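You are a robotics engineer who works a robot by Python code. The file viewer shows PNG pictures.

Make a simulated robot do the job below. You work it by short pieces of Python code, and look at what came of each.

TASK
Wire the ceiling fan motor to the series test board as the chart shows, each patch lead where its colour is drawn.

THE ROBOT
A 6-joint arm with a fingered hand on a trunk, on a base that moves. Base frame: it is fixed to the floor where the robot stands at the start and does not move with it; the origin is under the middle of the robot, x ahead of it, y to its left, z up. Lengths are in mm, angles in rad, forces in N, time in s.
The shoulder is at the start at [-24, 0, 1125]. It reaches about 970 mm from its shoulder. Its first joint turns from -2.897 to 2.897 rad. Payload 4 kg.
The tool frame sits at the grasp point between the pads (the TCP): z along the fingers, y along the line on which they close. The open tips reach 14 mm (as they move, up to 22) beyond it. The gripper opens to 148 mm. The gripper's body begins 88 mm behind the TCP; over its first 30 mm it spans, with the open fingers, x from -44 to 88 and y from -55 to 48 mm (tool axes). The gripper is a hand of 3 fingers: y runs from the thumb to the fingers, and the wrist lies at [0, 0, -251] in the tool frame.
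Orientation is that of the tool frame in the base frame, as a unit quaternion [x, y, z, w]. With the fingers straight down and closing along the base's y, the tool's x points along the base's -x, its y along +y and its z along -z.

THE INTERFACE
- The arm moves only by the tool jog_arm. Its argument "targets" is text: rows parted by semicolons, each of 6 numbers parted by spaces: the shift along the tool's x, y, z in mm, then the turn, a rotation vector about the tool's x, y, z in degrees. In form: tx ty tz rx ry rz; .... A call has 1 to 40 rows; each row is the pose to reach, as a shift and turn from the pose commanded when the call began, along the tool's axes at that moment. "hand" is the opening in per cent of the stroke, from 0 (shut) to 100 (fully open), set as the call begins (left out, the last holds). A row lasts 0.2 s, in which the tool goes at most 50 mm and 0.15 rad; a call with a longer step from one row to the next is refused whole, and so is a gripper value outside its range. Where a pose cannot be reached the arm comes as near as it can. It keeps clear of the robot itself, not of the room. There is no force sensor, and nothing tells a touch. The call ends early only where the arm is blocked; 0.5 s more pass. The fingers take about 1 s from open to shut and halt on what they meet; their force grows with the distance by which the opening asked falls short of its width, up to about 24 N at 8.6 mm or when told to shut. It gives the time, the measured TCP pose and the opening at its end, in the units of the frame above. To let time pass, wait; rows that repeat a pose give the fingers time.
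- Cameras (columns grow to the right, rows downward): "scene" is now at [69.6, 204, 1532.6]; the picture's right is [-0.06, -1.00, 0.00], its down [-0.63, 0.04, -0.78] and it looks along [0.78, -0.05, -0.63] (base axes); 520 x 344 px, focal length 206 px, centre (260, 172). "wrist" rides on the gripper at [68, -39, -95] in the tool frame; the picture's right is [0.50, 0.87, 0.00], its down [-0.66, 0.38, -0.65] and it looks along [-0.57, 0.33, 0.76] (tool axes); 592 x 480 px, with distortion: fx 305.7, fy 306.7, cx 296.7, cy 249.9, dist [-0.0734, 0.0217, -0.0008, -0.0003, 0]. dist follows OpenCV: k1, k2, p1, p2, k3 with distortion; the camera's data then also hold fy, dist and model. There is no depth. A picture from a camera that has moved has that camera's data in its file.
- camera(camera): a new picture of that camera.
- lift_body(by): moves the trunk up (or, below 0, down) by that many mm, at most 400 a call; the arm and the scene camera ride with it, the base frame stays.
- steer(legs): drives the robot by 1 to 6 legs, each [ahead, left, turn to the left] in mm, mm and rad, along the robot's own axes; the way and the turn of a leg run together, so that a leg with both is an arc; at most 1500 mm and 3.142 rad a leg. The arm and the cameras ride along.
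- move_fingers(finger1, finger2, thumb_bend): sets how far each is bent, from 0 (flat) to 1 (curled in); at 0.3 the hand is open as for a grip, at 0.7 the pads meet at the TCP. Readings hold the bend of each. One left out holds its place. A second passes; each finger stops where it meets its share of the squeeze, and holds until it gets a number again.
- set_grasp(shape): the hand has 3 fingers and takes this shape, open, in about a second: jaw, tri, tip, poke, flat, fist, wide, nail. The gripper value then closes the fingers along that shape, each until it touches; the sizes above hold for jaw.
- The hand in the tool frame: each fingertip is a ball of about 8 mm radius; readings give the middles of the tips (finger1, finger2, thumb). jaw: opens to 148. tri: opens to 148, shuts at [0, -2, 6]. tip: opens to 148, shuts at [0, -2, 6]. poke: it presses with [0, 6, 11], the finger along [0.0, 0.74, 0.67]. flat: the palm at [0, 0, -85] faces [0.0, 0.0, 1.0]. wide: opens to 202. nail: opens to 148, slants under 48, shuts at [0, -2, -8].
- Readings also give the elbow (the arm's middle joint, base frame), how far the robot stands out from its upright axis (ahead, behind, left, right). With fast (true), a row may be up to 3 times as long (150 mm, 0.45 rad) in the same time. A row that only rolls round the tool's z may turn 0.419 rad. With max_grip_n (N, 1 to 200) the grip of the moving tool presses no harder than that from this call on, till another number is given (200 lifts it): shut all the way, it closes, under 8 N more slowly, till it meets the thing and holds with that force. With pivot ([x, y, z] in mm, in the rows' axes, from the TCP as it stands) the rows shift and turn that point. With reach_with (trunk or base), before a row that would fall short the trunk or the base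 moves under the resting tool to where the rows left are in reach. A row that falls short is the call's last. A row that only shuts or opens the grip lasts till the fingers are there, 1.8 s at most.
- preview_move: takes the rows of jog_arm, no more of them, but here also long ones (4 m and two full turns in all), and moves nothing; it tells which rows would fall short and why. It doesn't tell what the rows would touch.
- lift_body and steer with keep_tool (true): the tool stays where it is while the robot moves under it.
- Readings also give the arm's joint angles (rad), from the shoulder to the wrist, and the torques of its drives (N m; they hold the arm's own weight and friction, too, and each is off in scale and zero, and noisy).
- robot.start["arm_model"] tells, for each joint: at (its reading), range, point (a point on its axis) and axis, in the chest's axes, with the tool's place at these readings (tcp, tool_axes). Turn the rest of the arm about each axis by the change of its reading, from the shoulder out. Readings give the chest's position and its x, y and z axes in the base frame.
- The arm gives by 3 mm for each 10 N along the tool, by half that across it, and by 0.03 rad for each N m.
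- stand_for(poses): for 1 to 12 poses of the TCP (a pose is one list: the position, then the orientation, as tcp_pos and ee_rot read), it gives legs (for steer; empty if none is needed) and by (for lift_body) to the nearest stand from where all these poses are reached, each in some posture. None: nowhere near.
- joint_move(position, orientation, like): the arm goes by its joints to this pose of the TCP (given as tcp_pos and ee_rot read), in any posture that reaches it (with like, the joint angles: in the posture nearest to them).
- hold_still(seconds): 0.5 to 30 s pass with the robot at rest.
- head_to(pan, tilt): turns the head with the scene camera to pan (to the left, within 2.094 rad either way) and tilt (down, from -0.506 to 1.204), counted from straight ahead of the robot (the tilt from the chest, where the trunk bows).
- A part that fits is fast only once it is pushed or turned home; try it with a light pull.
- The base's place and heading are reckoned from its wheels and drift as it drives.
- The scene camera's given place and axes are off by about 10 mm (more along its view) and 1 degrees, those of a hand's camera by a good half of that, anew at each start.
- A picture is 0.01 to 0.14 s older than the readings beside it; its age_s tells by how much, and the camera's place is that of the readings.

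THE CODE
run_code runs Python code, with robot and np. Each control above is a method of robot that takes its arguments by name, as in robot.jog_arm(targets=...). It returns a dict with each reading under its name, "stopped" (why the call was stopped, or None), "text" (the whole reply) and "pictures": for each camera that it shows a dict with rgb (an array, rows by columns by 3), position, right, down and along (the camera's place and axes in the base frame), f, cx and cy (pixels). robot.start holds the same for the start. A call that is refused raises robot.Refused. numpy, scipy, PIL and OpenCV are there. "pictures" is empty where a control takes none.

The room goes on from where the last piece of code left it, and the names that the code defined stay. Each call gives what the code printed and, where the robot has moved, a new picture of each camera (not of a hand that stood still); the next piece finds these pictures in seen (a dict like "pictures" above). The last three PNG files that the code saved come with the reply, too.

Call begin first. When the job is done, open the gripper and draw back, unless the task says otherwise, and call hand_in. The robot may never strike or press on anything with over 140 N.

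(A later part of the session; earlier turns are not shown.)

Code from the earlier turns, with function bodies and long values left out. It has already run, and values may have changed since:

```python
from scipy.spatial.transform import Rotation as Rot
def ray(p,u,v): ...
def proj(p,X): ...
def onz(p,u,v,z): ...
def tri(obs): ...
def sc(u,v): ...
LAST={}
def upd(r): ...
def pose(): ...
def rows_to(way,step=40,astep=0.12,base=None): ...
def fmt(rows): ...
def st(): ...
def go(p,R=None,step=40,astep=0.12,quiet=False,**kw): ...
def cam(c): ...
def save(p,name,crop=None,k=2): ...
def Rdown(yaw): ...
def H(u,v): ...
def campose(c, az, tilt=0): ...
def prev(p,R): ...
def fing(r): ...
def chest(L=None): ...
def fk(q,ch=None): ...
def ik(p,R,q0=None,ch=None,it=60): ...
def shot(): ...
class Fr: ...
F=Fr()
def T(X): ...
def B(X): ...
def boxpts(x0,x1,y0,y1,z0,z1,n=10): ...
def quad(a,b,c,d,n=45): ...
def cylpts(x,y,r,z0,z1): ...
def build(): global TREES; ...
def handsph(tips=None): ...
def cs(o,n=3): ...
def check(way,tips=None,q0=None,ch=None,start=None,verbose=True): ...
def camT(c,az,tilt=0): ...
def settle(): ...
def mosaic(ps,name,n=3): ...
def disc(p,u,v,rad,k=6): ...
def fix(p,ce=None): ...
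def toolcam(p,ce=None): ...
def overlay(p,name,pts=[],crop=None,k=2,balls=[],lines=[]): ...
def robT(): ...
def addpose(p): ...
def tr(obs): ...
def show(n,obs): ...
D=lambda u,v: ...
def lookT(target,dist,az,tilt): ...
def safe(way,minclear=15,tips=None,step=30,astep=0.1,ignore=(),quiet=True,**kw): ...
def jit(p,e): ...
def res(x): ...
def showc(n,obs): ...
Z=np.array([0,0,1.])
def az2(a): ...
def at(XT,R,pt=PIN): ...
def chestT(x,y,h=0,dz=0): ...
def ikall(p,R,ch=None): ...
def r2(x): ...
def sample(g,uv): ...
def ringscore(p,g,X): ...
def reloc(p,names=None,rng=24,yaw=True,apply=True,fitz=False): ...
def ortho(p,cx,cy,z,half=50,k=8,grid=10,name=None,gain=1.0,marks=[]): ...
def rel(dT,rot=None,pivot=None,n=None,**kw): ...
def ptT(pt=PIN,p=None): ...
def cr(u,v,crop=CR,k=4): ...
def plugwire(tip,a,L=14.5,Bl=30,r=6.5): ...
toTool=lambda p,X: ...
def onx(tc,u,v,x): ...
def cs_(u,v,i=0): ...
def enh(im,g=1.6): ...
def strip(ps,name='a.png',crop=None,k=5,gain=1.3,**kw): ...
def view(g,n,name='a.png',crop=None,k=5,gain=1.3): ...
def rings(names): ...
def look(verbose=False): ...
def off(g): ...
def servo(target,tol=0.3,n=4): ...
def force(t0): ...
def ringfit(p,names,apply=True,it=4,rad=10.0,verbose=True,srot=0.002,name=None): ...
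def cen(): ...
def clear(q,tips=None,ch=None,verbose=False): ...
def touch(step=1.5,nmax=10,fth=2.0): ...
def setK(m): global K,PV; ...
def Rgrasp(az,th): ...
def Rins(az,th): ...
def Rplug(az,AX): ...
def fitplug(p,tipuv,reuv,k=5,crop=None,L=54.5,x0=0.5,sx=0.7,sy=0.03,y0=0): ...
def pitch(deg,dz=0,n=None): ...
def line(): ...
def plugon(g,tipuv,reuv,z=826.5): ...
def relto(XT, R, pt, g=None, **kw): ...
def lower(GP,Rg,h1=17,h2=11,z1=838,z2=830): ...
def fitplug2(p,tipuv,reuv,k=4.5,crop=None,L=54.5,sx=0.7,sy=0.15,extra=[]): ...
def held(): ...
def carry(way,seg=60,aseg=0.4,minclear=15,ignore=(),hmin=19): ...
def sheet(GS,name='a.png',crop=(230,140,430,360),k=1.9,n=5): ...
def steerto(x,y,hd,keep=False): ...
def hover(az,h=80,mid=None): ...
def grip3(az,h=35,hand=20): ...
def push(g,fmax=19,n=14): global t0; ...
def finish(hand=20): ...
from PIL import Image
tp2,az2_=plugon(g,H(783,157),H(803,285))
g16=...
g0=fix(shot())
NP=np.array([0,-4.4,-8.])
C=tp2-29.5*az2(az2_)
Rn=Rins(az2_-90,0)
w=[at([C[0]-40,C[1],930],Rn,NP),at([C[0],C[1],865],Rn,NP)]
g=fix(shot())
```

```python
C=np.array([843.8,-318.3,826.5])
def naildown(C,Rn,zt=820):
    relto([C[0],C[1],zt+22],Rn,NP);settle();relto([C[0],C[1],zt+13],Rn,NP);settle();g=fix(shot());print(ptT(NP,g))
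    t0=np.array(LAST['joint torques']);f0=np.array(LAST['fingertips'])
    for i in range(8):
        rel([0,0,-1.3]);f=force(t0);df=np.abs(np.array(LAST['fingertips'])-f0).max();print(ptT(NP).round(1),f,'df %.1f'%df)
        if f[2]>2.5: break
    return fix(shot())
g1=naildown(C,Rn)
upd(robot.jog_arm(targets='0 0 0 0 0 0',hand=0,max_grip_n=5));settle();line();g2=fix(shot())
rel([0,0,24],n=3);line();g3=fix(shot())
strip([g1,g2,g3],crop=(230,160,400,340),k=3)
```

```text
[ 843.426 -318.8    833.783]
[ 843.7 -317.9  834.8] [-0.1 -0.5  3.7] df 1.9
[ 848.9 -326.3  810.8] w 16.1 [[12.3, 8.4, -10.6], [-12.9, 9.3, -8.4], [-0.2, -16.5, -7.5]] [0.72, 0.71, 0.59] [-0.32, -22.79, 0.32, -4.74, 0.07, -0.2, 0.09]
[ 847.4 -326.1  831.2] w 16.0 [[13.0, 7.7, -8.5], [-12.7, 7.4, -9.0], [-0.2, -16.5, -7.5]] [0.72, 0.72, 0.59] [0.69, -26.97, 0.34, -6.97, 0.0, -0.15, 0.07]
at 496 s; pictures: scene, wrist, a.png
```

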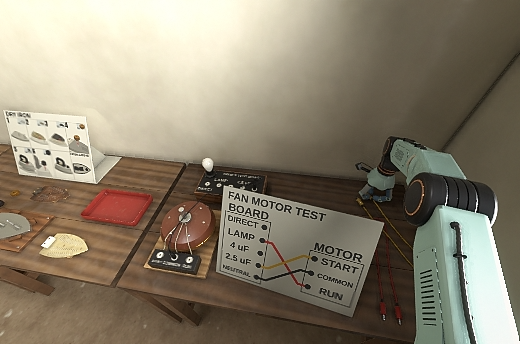

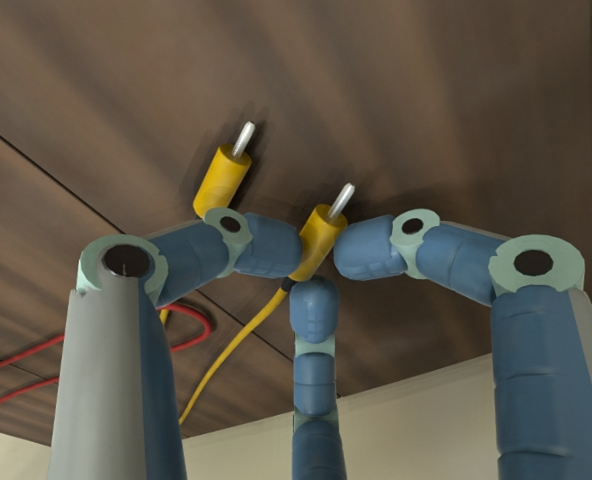

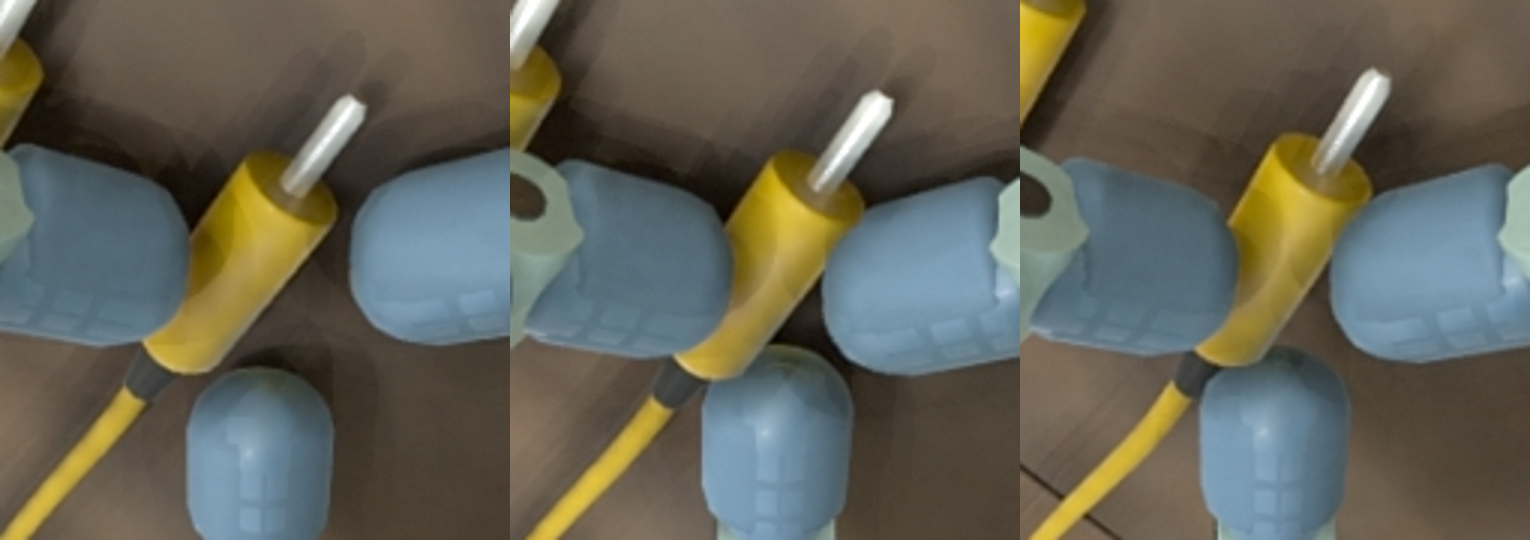

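```python
GS=[g3]
for fN in (10,20):
    upd(robot.jog_arm(targets='0 0 0 0 0 0',hand=0,max_grip_n=fN));upd(robot.hold_still(seconds=1.5));line();GS.append(fix(shot()))
strip(GS,crop=(230,160,400,340),k=3)
tc=toolcam(g3)
for uv in ((1378-1020,72),(1185-1020,392)):
    u,v=cr(*uv,(230,160,400,340),3);o,d=tc['position'],ray(tc,u,v)
    d=d[1] if isinstance(d,tuple) else d
    print([ (o+d*(z-o[2])/d[2]).round(1) for z in (-8,-4,0)])
```

```text
[ 847.3 -326.2  831.1] w 15.7 [[13.0, 7.7, -8.5], [-12.5, 5.7, -8.8], [-0.2, -16.5, -7.5]] [0.72, 0.72, 0.59] [0.58, -26.96, 0.21, -7.2, 0.02, -0.06, 0.1]
[ 847.3 -326.2  831.1] w 0.0 [[4.9, 3.0, -8.9], [-6.8, 4.9, -8.9], [0.3, -6.0, -8.5]] [0.75, 0.75, 0.65] [0.57, -26.83, 0.16, -7.14, 0.04, -0.03, 0.1]
[array([ 35.2, -10.4,  -8. ]), array([33.7, -8.7, -4. ]), array([32.2, -7. ,  0. ])]
[array([-16.8,  -4.7,  -8. ]), array([-20.8,  -2.7,  -4. ]), array([-24.8,  -0.7,   0. ])]
at 501 s; pictures: scene, wrist, a.png
```

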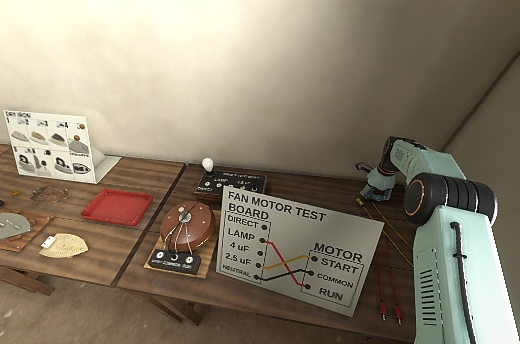

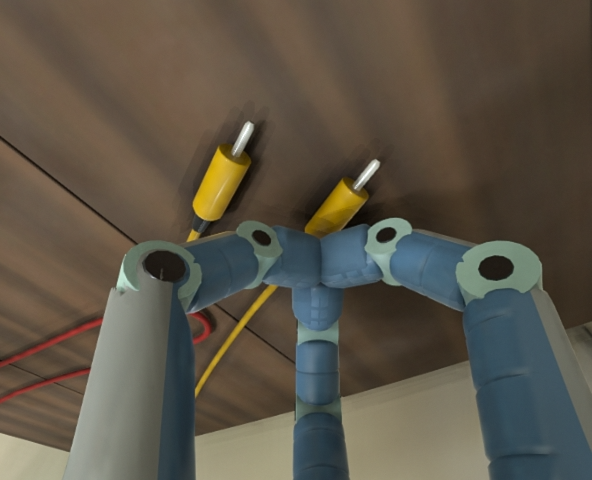

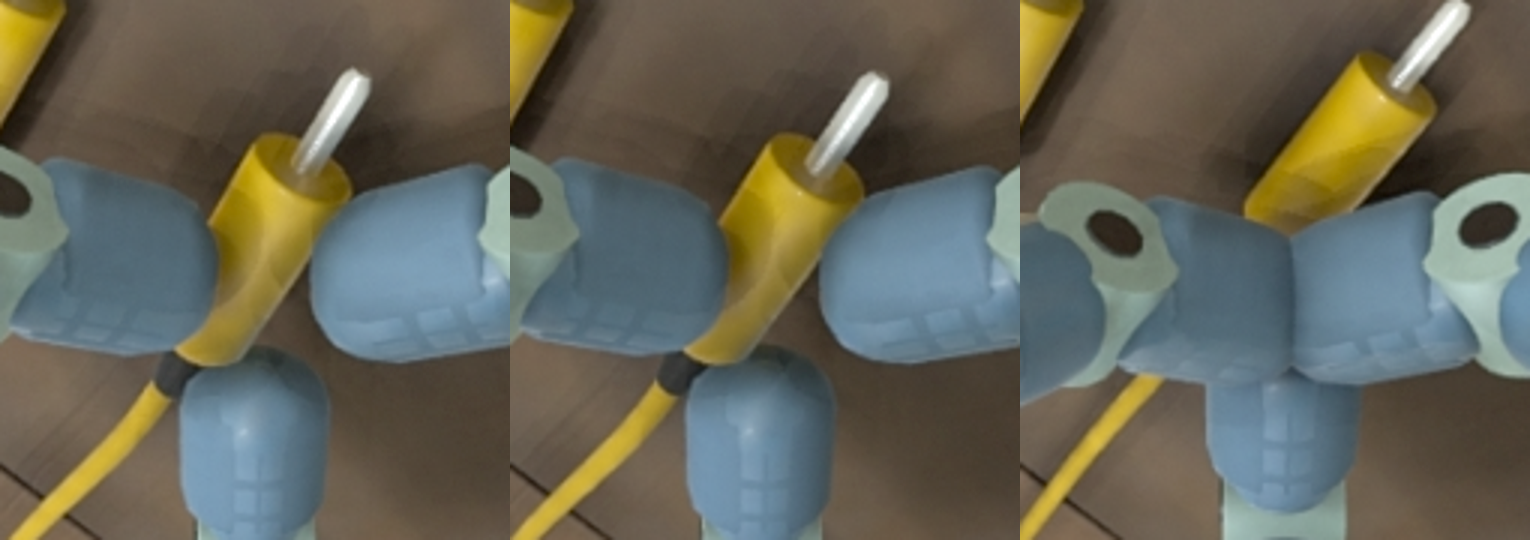

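```python
upd(robot.jog_arm(targets='0 0 0 0 0 0',hand=18,max_grip_n=10));rel([0,0,15]);settle();g=fix(shot())
ortho(g,C[0],C[1],826.5,half=50,k=9,name='b.png',gain=1.3,marks=[C[:2]])
```

```text
at 503 s; pictures: scene, wrist, b.png
```

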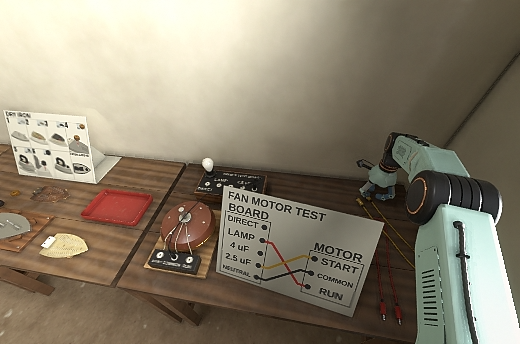

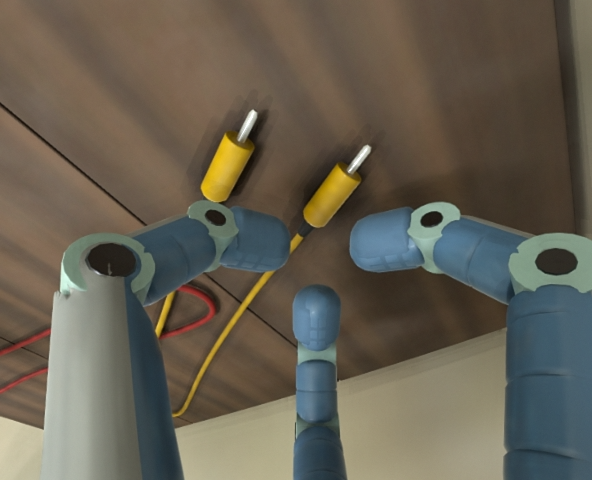

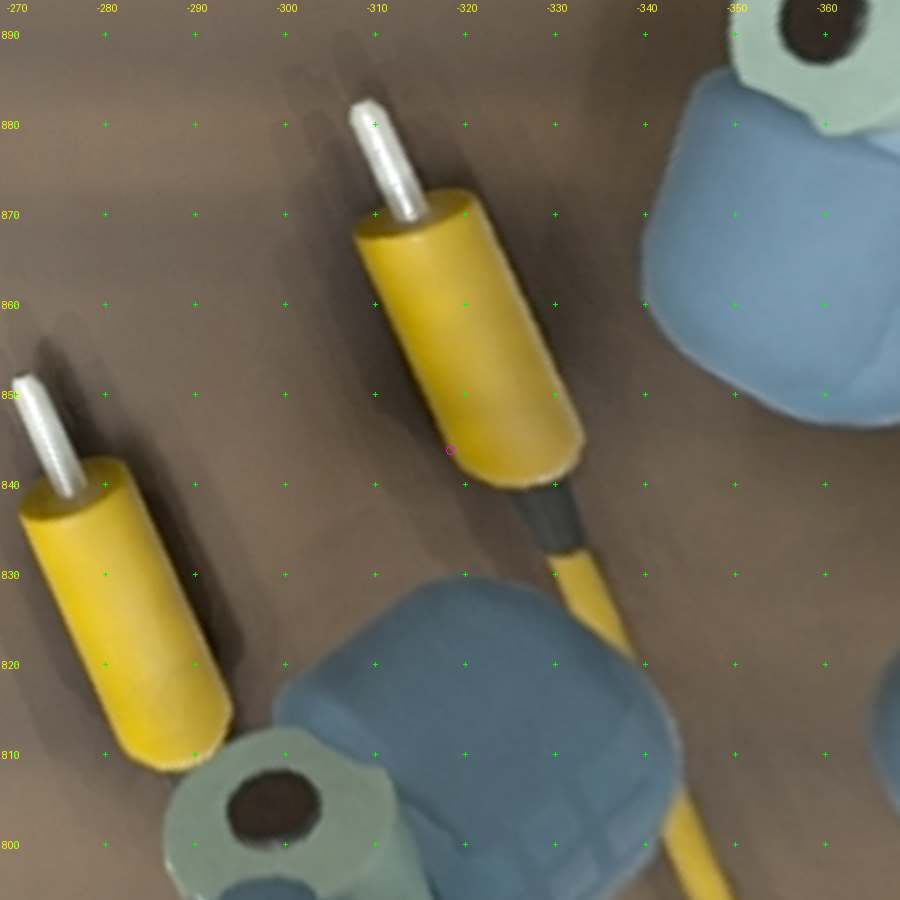

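```python
C=np.array([856.5,-320.4,826.5]);Rn=Rins(24-90,0)
def naildown(C,Rn,zt=820,fth=7,n=10):
    relto([C[0],C[1],zt+24],Rn,NP);settle();relto([C[0],C[1],zt+16],Rn,NP);settle();g=fix(shot());print(ptT(NP,g))
    t0=np.array(LAST['joint torques']);f0=np.array(LAST['fingertips']);GS=[g]
    for i in range(n):
        rel([0,0,-1.5]);f=force(t0);g=fix(shot());GS.append(g);print(ptT(NP).round(1),ptT(NP,g).round(1),f,(np.array(LAST['fingertips'])-f0)[:,2].round(1))
        if f[2]>fth: break
    return GS
GS=naildown(C,Rn)
sheet(GS[-10:],crop=(240,170,390,330),k=2)
```

```text
[ 855.919 -320.083  836.237]
[ 857.  -318.9  836.4] [ 856.  -320.4  834.8] [-0.3  0.1  0.3] [0. 0. 0.]
[ 856.  -318.   833.7] [ 857.  -319.7  833.5] [-0.2  0.3  0.2] [0. 0. 0.]
[ 856.5 -317.8  831.6] [ 856.5 -319.1  831.4] [ 0.2 -0.6  0.7] [0. 0. 0.]
[ 856.4 -317.8  831.5] [ 856.5 -319.2  831.3] [ 0.3 -0.3  2.3] [0. 0. 0.]
[ 857.1 -320.   831.5] [ 856.2 -319.7  829.9] [ 0.8 -0.6  2.9] [0. 0. 0.]
[ 856.8 -319.5  831.3] [ 856.  -319.2  829.7] [ 1.1 -1.2  4.1] [ 0.   0.  -1.3]
[ 856.7 -319.4  831.1] [ 857.5 -321.1  830.1] [ 1.3 -1.8  8. ] [ 0.   0.  -0.2]
at 509 s; pictures: scene, wrist, a.png
```

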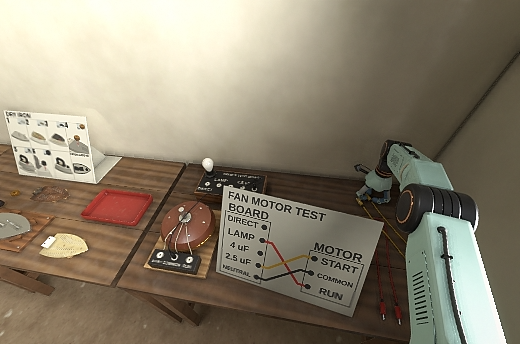

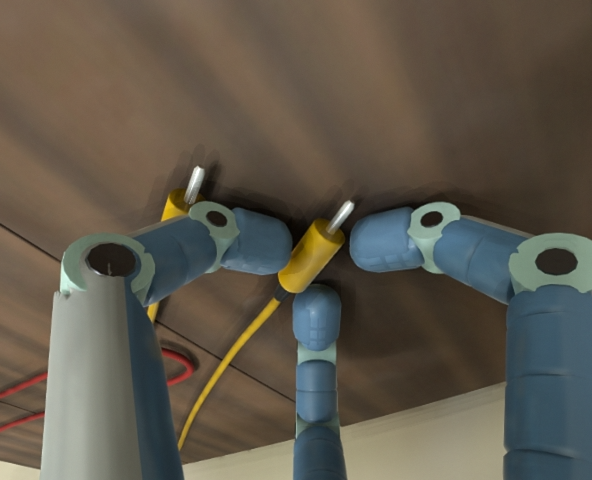

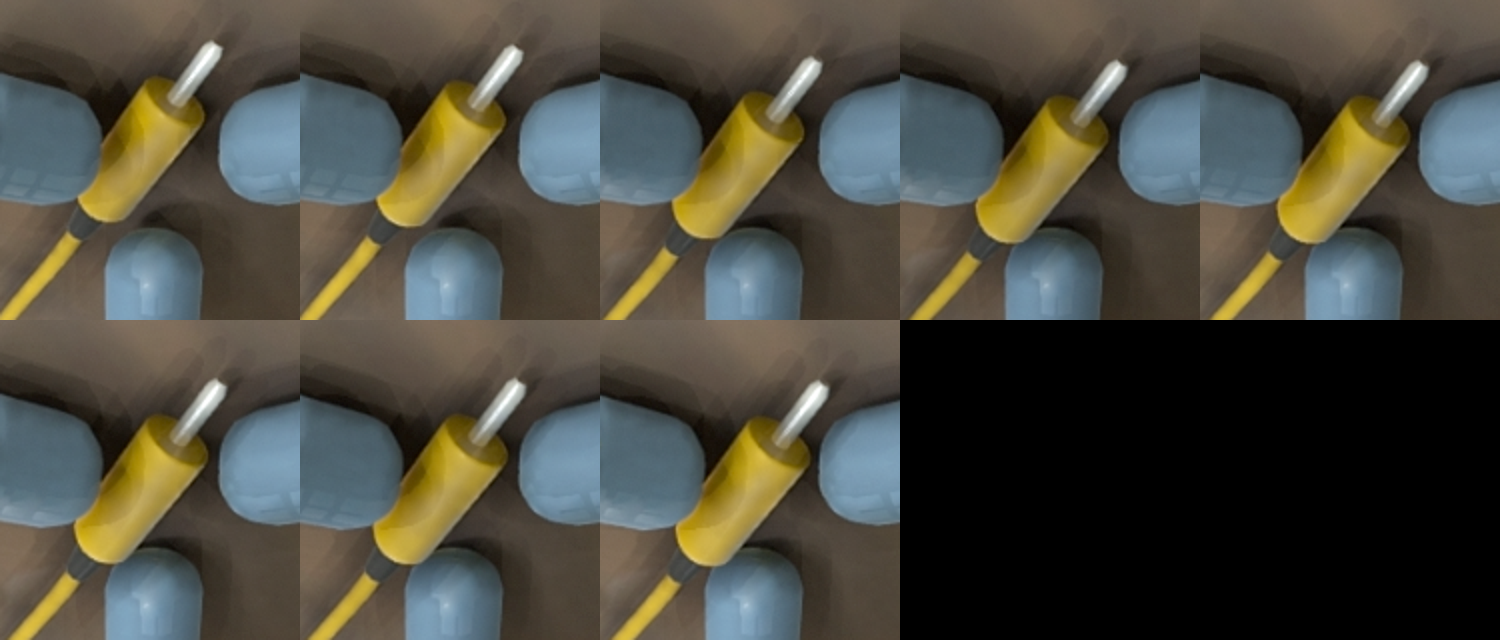

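```python
rel([0,0,1.5])
upd(robot.jog_arm(targets='0 0 0 0 0 0',hand=0,max_grip_n=5));line();g2=fix(shot())
rel([0,0,16],n=2);line();g3=fix(shot())
upd(robot.jog_arm(targets='0 0 0 0 0 0',hand=0,max_grip_n=10));upd(robot.hold_still(seconds=1.5));line();g4=fix(shot())
strip([g2,g3,g4],crop=(230,160,400,340),k=3);print(ptT(NP))
```

```text
[ 859.7 -327.2  806.8] w 15.9 [[10.8, 6.9, -9.0], [-12.0, 7.6, -9.2], [-0.5, -15.5, -8.2]] [0.73, 0.72, 0.59] [0.71, -27.5, 0.27, -6.89, -0.01, -0.17, 0.08]
[ 859.5 -325.6  824. ] w 15.1 [[10.8, 6.9, -9.0], [-13.8, 8.0, -9.1], [-0.5, -15.5, -8.2]] [0.73, 0.72, 0.59] [0.49, -26.88, 0.26, -7.58, 0.03, 0.01, 0.11]
[ 859.6 -325.7  823.5] w 13.3 [[10.0, 5.8, -9.0], [-11.9, 6.7, -9.5], [-0.5, -15.5, -8.2]] [0.73, 0.72, 0.59] [0.58, -27.22, 0.31, -7.22, 0.03, -0.07, 0.09]
[ 855.677 -316.711  844.992]
at 514 s; pictures: scene, wrist, a.png
```

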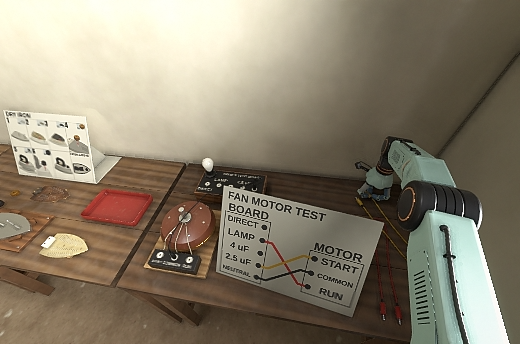

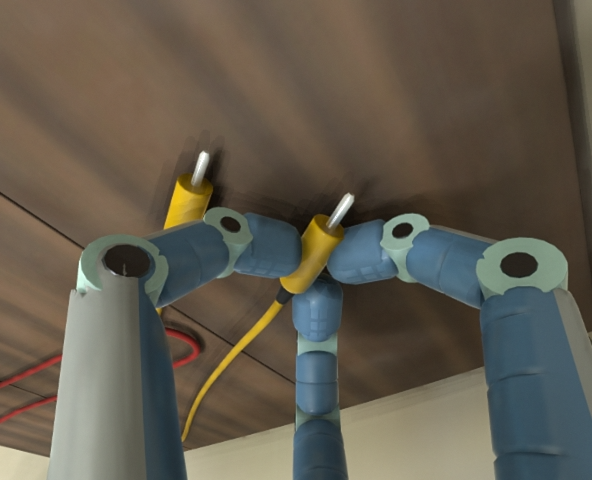

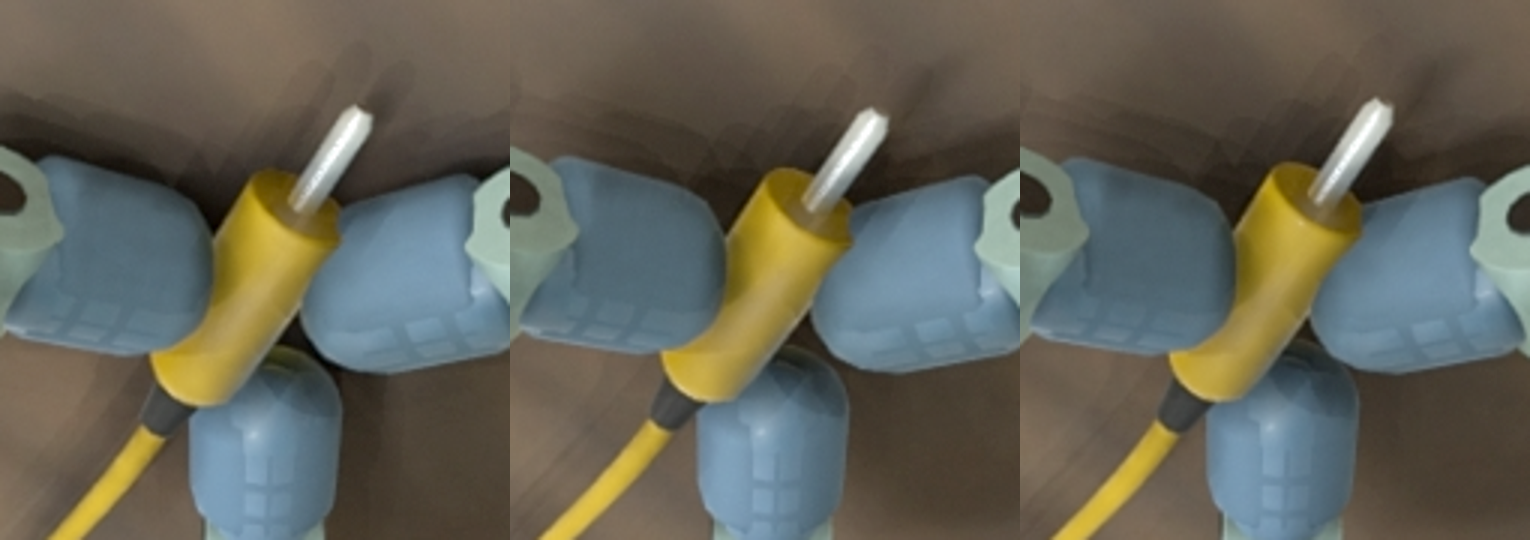

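```python
def Rnail(az,ph):
    d=az2(az);t=np.radians(ph);z=d*np.sin(t)-Z*np.cos(t);x=d*np.cos(t)+Z*np.sin(t);return F.R*Rot.from_matrix(np.stack([x,np.cross(z,x),z],1))
def ncarry(way,seg=70,aseg=0.4,minclear=15,ignore=(),wmin=8,scene=False):
    e,o,q=check(way);o=[x for x in o if (x[1],x[2]) not in ignore]
    if e>2 or o[0][0]<minclear: raise RuntimeError('unsafe')
    GS=[];pp,RR=pose()
    for p,R in way:
        dv=(RR.inv()*R).as_rotvec();n=max(1,int(np.ceil(np.linalg.norm(p-pp)/seg)),int(np.ceil(np.linalg.norm(dv)/aseg)))
        for i in range(1,n+1):
            r=go(pp+(p-pp)*i/n,RR*Rot.from_rotvec(dv*i/n),step=15,astep=0.07,quiet=True);GS.append(fix(shot()));print(ptT(NP).round(),LAST['grip_width'],end=' | ')
            if r['stopped'] or LAST['grip_width']<wmin: print('LOST/STOP');return GS
        pp,RR=p,R
    print();return GS
W=[at([830,-332,920],Rnail(24,12),NP),at([790,-350,1030],Rnail(20,35),NP),at([750,-370,1150],Rnail(10,58),NP),at([745,-360,1300],Rnail(5,78),NP),at([760,-335,1450],Rnail(0,90),NP),at([780,-310,1600],Rnail(0,90),NP)]
check(W)
GS=ncarry(W[:3],minclear=12,ignore=[('fing','table')])
sheet(GS[-10:],crop=(200,150,420,400),k=1.4)
```

```text
ikerr 0.0 q [ 0.39 -0.07  1.31  1.16  0.42  0.5 ] fing-table:42 hand-rightwall:43 arm-rightwall:43 hand-backwall:45
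ikerr 0.0 q [ 0.56  0.19  1.95  1.61  0.64 -0.42] fing-table:42 hand-rightwall:43 arm-rightwall:43 hand-backwall:45
[ 842. -325.  882.] 13.3 | [ 829. -333.  919.] 13.5 | [ 810. -341.  977.] 13.5 | [ 788. -349. 1030.] 13.5 | [ 775. -360. 1091.] 13.5 | [ 749. -372. 1150.] 13.5 |
at 522 s; pictures: scene, wrist, a.png
```

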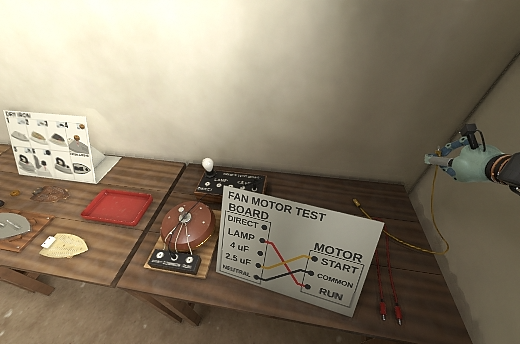

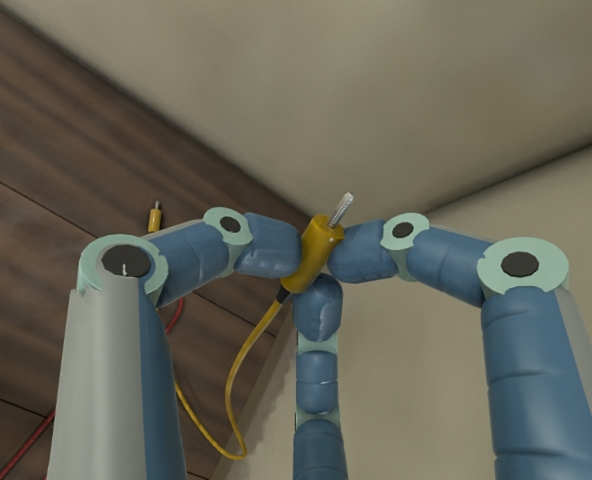

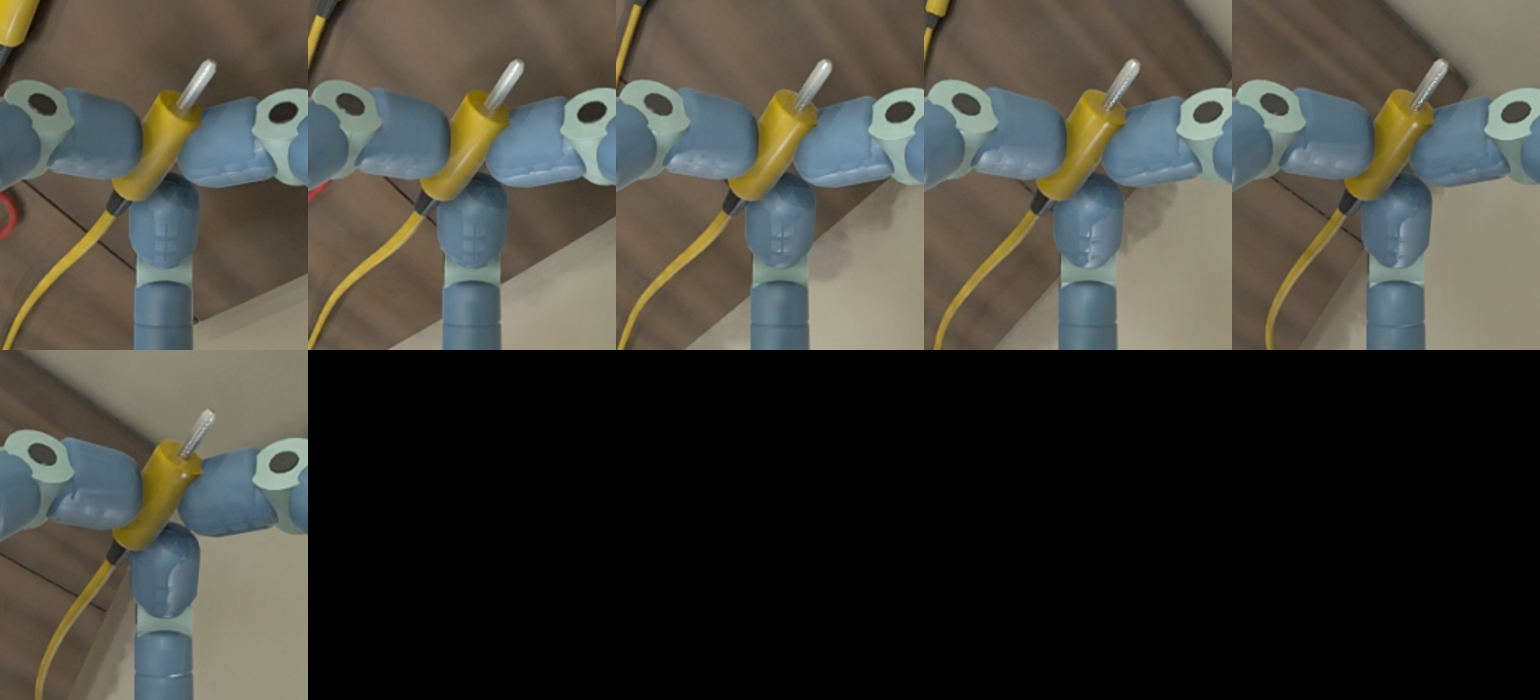

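```python
upd(robot.head_to(pan=-0.6,tilt=0.55))
SS=[]
for w in W[3:5]:
    GS=ncarry([w],minclear=12);SS.append(cam('scene'))
Image.fromarray(np.hstack([enh(overlay(s,None,crop=(150,0,400,344),k=3),1.4) for s in SS])).save('a.png')
```

```text
ikerr 0.0 q [ 0.57 -0.01  1.99  1.96  0.71 -0.57] hand-rightwall:46 arm-rightwall:46 fing-rightwall:96 hand-chart:184
[ 747. -367. 1198.] 13.5 | [ 747. -363. 1249.] 13.5 | [ 745. -360. 1301.] 13.5 | 
ikerr 0.0 q [ 0.46 -0.12  1.82  2.08  0.53 -0.5 ] hand-rightwall:75 arm-rightwall:75 fing-rightwall:118 fing-backwall:192
[ 751. -352. 1351.] 13.5 | [ 756. -344. 1401.] 13.5 | [ 758. -336. 1450.] 13.6 |
at 533 s; pictures: scene, wrist, a.png
```

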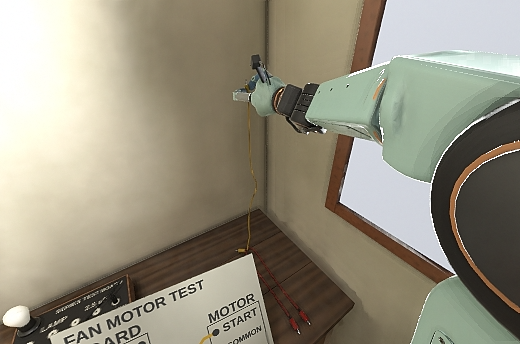

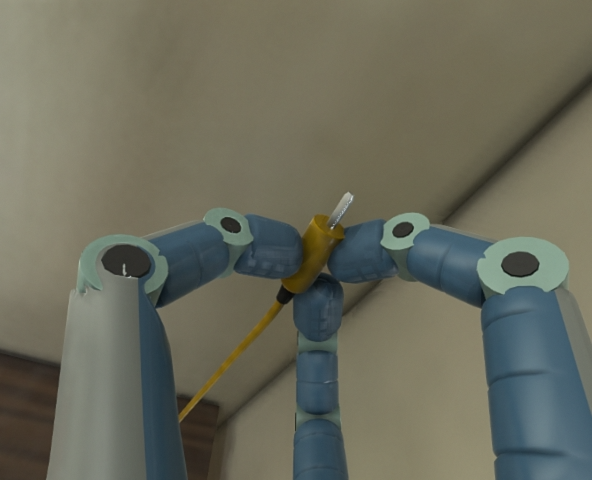

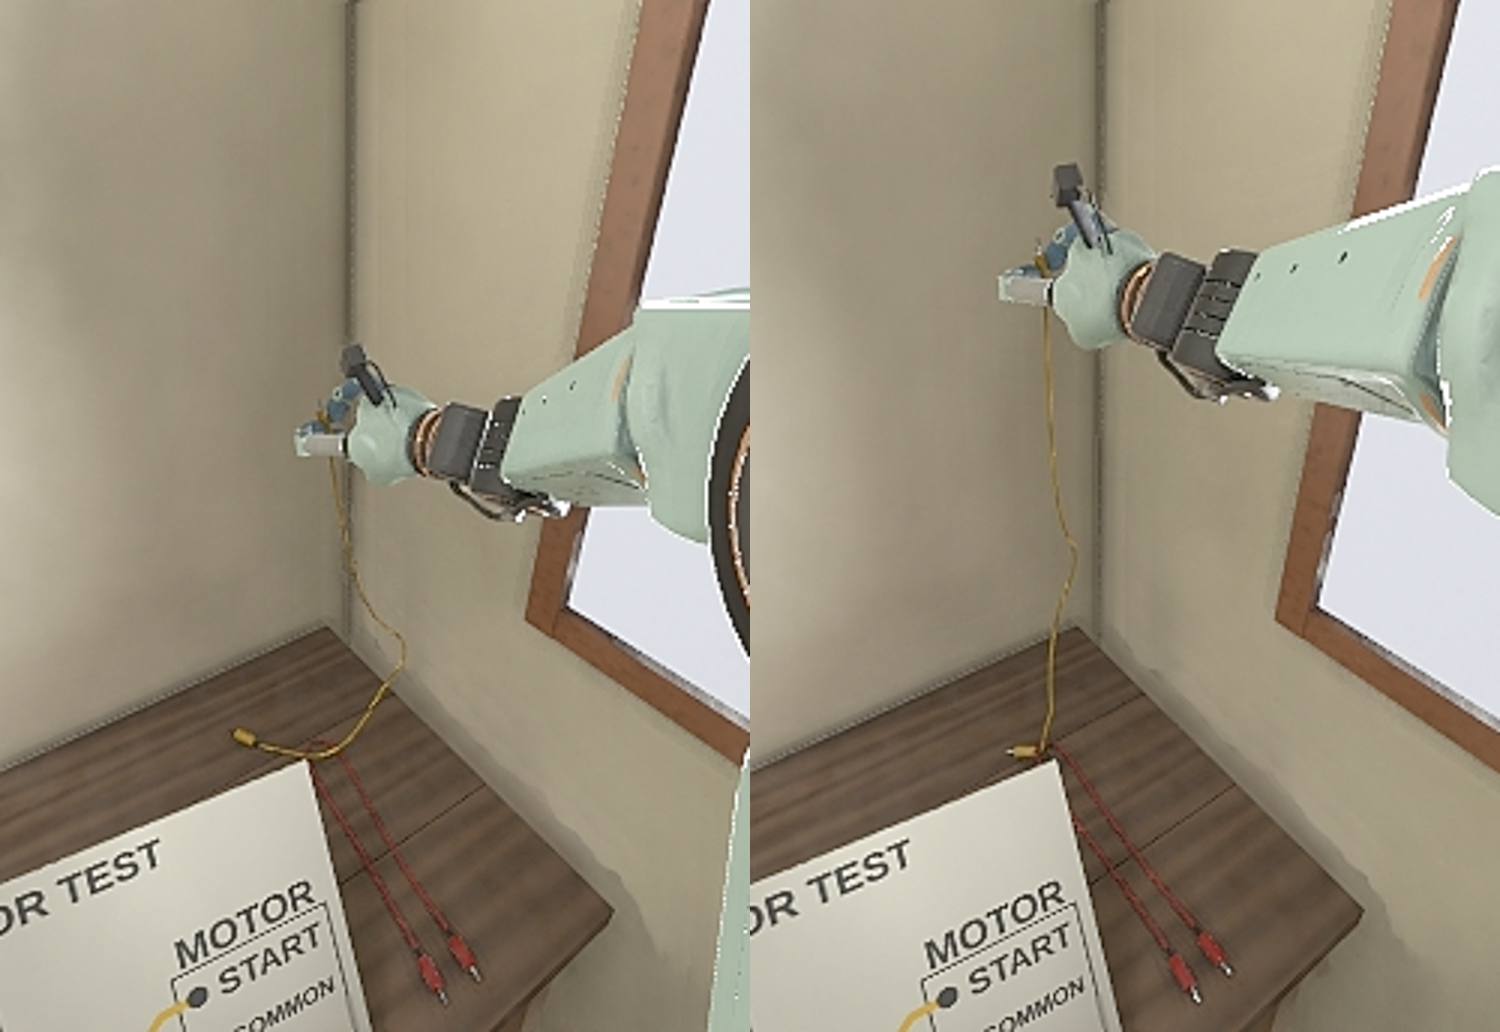

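```python
SS=[]
for z in (1485,1520,1560,1600):
    GS=ncarry([at([758,-336,z],Rnail(0,90),NP)],minclear=12);SS.append(cam('scene'))
Image.fromarray(np.hstack([enh(overlay(s,None,crop=(215,190,315,340),k=4),1.4) for s in SS])).save('a.png')
```

```text
ikerr 0.0 q [ 0.47 -0.13  1.73  1.91  0.5  -0.31] hand-rightwall:113 arm-rightwall:113 fing-rightwall:141 fing-backwall:195
[ 757. -333. 1484.] 13.6 | 
ikerr 0.0 q [ 0.48 -0.13  1.63  1.72  0.48 -0.1 ] hand-rightwall:113 arm-rightwall:113 fing-rightwall:141 fing-backwall:195
[ 759. -337. 1522.] 13.6 | 
ikerr 0.0 q [ 0.49 -0.12  1.5   1.49  0.48  0.16] hand-rightwall:113 arm-rightwall:113 fing-rightwall:141 fing-backwall:195
[ 758. -337. 1560.] 13.6 | 
ikerr 0.0 q [ 0.5  -0.09  1.35  1.28  0.51  0.41] hand-rightwall:113 arm-rightwall:113 fing-rightwall:141 fing-backwall:195
[ 758. -335. 1600.] 14.2 |
at 539 s; pictures: scene, wrist, a.png
```

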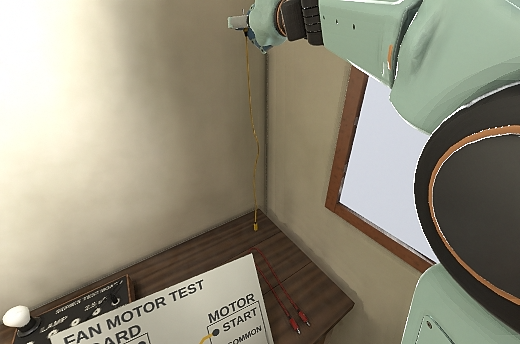

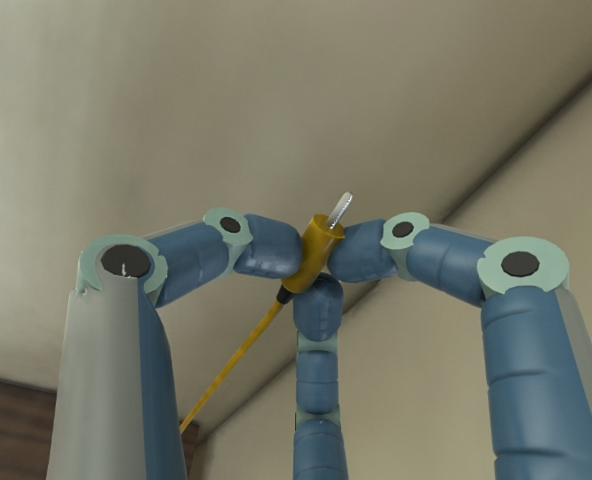

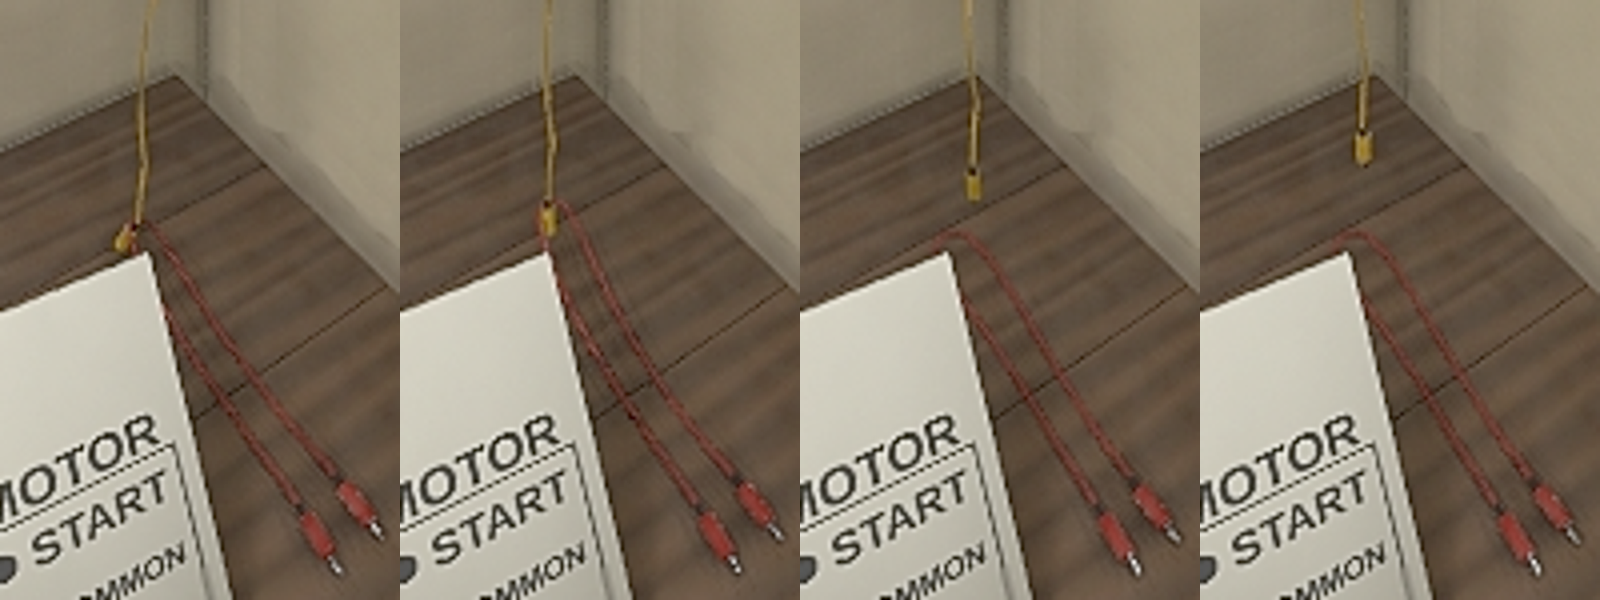

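```python
upd(robot.head_to(pan=0.0,tilt=0.55))
W=[at([775,30,1590],Rnail(25,90),NP),at([775,30,1515],Rnail(25,90),NP),at([775,10,1490],Rnail(25,90),NP),at([772,-60,1415],Rnail(25,85),NP),at([775,-190,1270],Rnail(28,70),NP),at([785,-280,1130],Rnail(38,50),NP),at([800,-190,1020],Rnail(60,35),NP),at([805,-50,900],Rnail(85,12),NP),at([800,35,845],Rnail(92,0),NP)]
check(W)
GS=ncarry(W[:1],seg=400);upd(robot.hold_still(seconds=3));s1=cam('scene');upd(robot.hold_still(seconds=0.8));s2=cam('scene')
Image.fromarray(np.hstack([enh(overlay(s,None,crop=(150,0,400,344),k=3,pts=[B([775,30,820])]),1.2) for s in (s1,s2)])).save('a.png')
```

```text
ikerr 0.0 q [-0.33  1.05  0.93 -0.05  1.04  0.33] fing-table:18 hand-plugN:22 fing-board:24 hand-board:37
ikerr 0.0 q [-0.33 -0.03  1.3   0.54  0.21  0.99] hand-rightwall:133 arm-rightwall:133 fing-rightwall:167 fing-backwall:173
[ 766. -152. 1596.] 14.2 | [ 776.   30. 1591.] 14.2 |
at 552 s; pictures: scene, wrist, a.png
```

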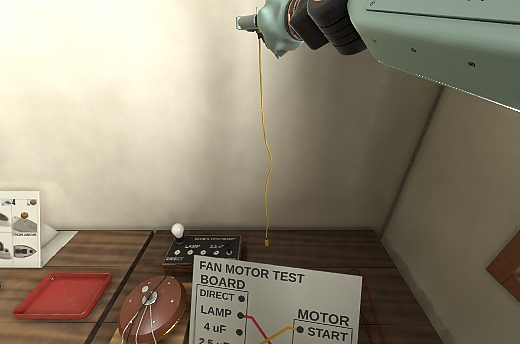

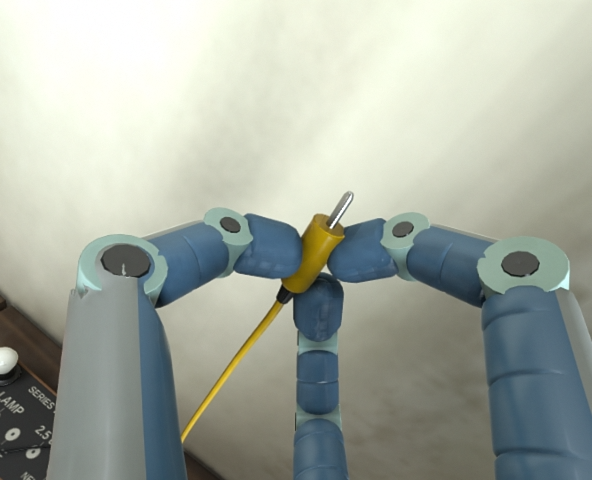

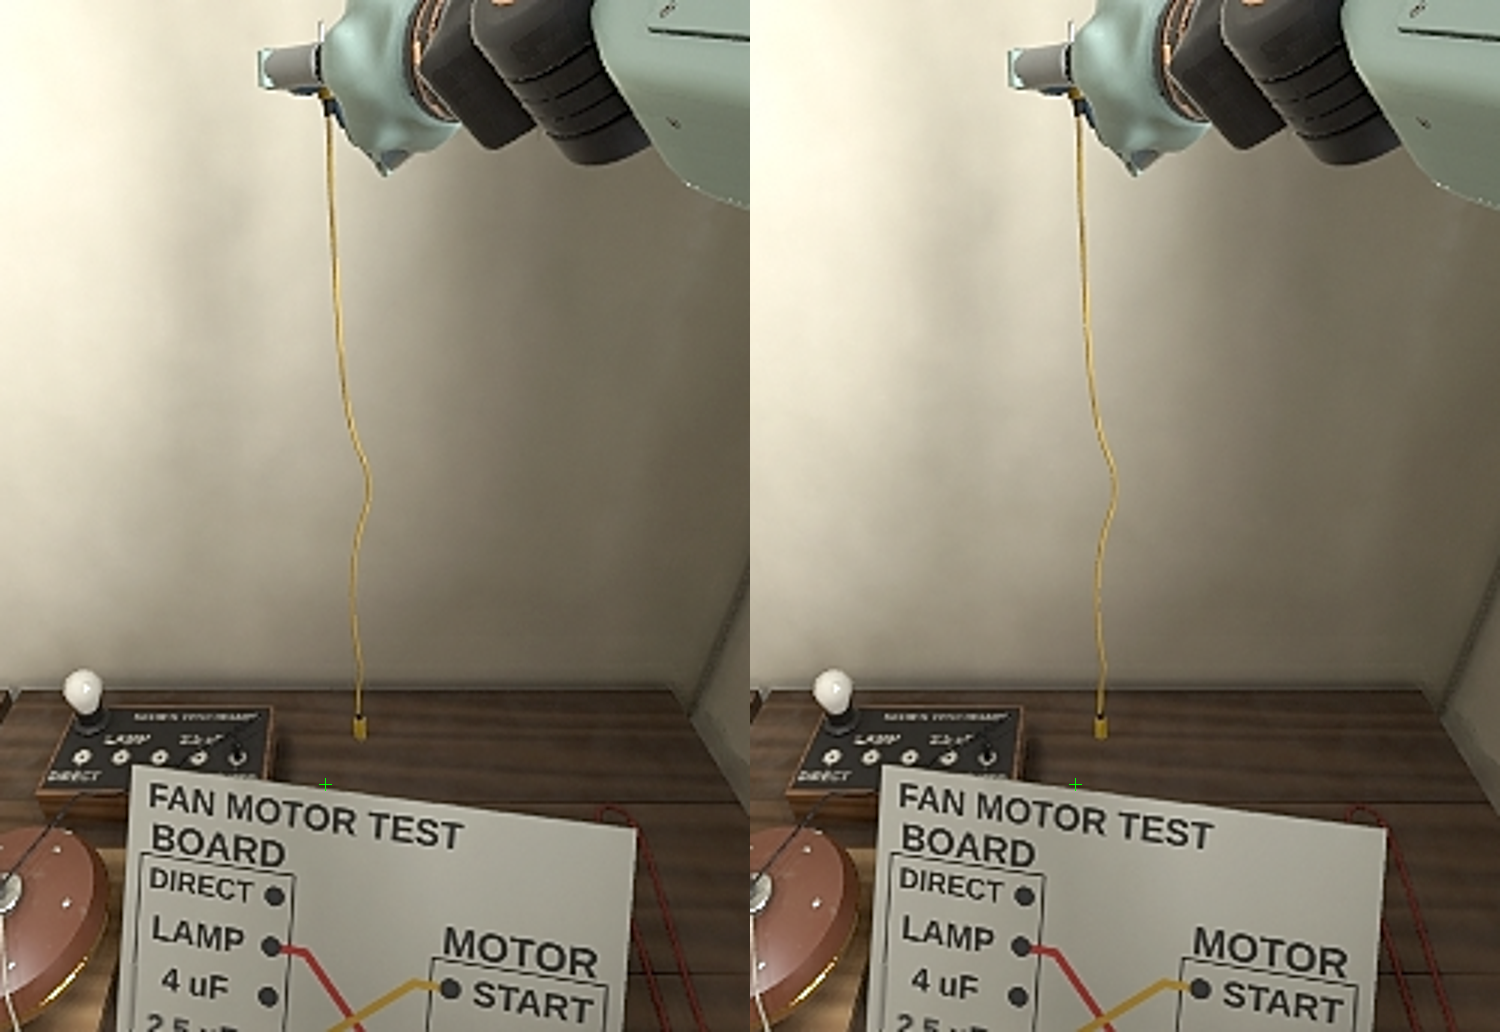

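```python
upd(robot.hold_still(seconds=6));upd(robot.head_to(pan=0.0,tilt=0.7))
SS=[]
for w in [at([775,30,1530],Rnail(25,90),NP),at([775,30,1505],Rnail(25,90),NP)]+W[2:5]:
    GS=ncarry([w],seg=200);settle();SS.append(cam('scene'))
sheet(SS,crop=(190,60,400,280),k=2.3,n=3)
```

```text
ikerr 0.0 q [-0.32 -0.07  1.52  1.58  0.12 -0.06] fing-backwall:173 hand-backwall:237 arm-rightwall:252 arm-chart:296
[ 774.   28. 1528.] 14.2 | 
ikerr 0.0 q [-0.32 -0.07  1.59  2.13  0.14 -0.61] fing-backwall:173 hand-backwall:237 arm-rightwall:252 arm-chart:296
[ 774.   31. 1506.] 14.2 | 
ikerr 0.0 q [-0.26 -0.09  1.65  2.17  0.21 -0.64] fing-backwall:173 hand-backwall:237 arm-rightwall:252 arm-chart:296
[ 775.    9. 1489.] 14.2 | 
ikerr 0.0 q [-0.06 -0.11  1.83  2.02  0.41 -0.53] fing-backwall:174 hand-backwall:238 arm-rightwall:251 hand-rightwall:287
[ 772.  -57. 1413.] 13.7 | 
ikerr 0.0 q [ 0.29  0.05  1.89  1.63  0.74 -0.36] hand-rightwall:152 arm-rightwall:152 fing-backwall:169 hand-chart:205
[ 776. -191. 1272.] 13.9 |
at 572 s; pictures: scene, wrist, a.png
```

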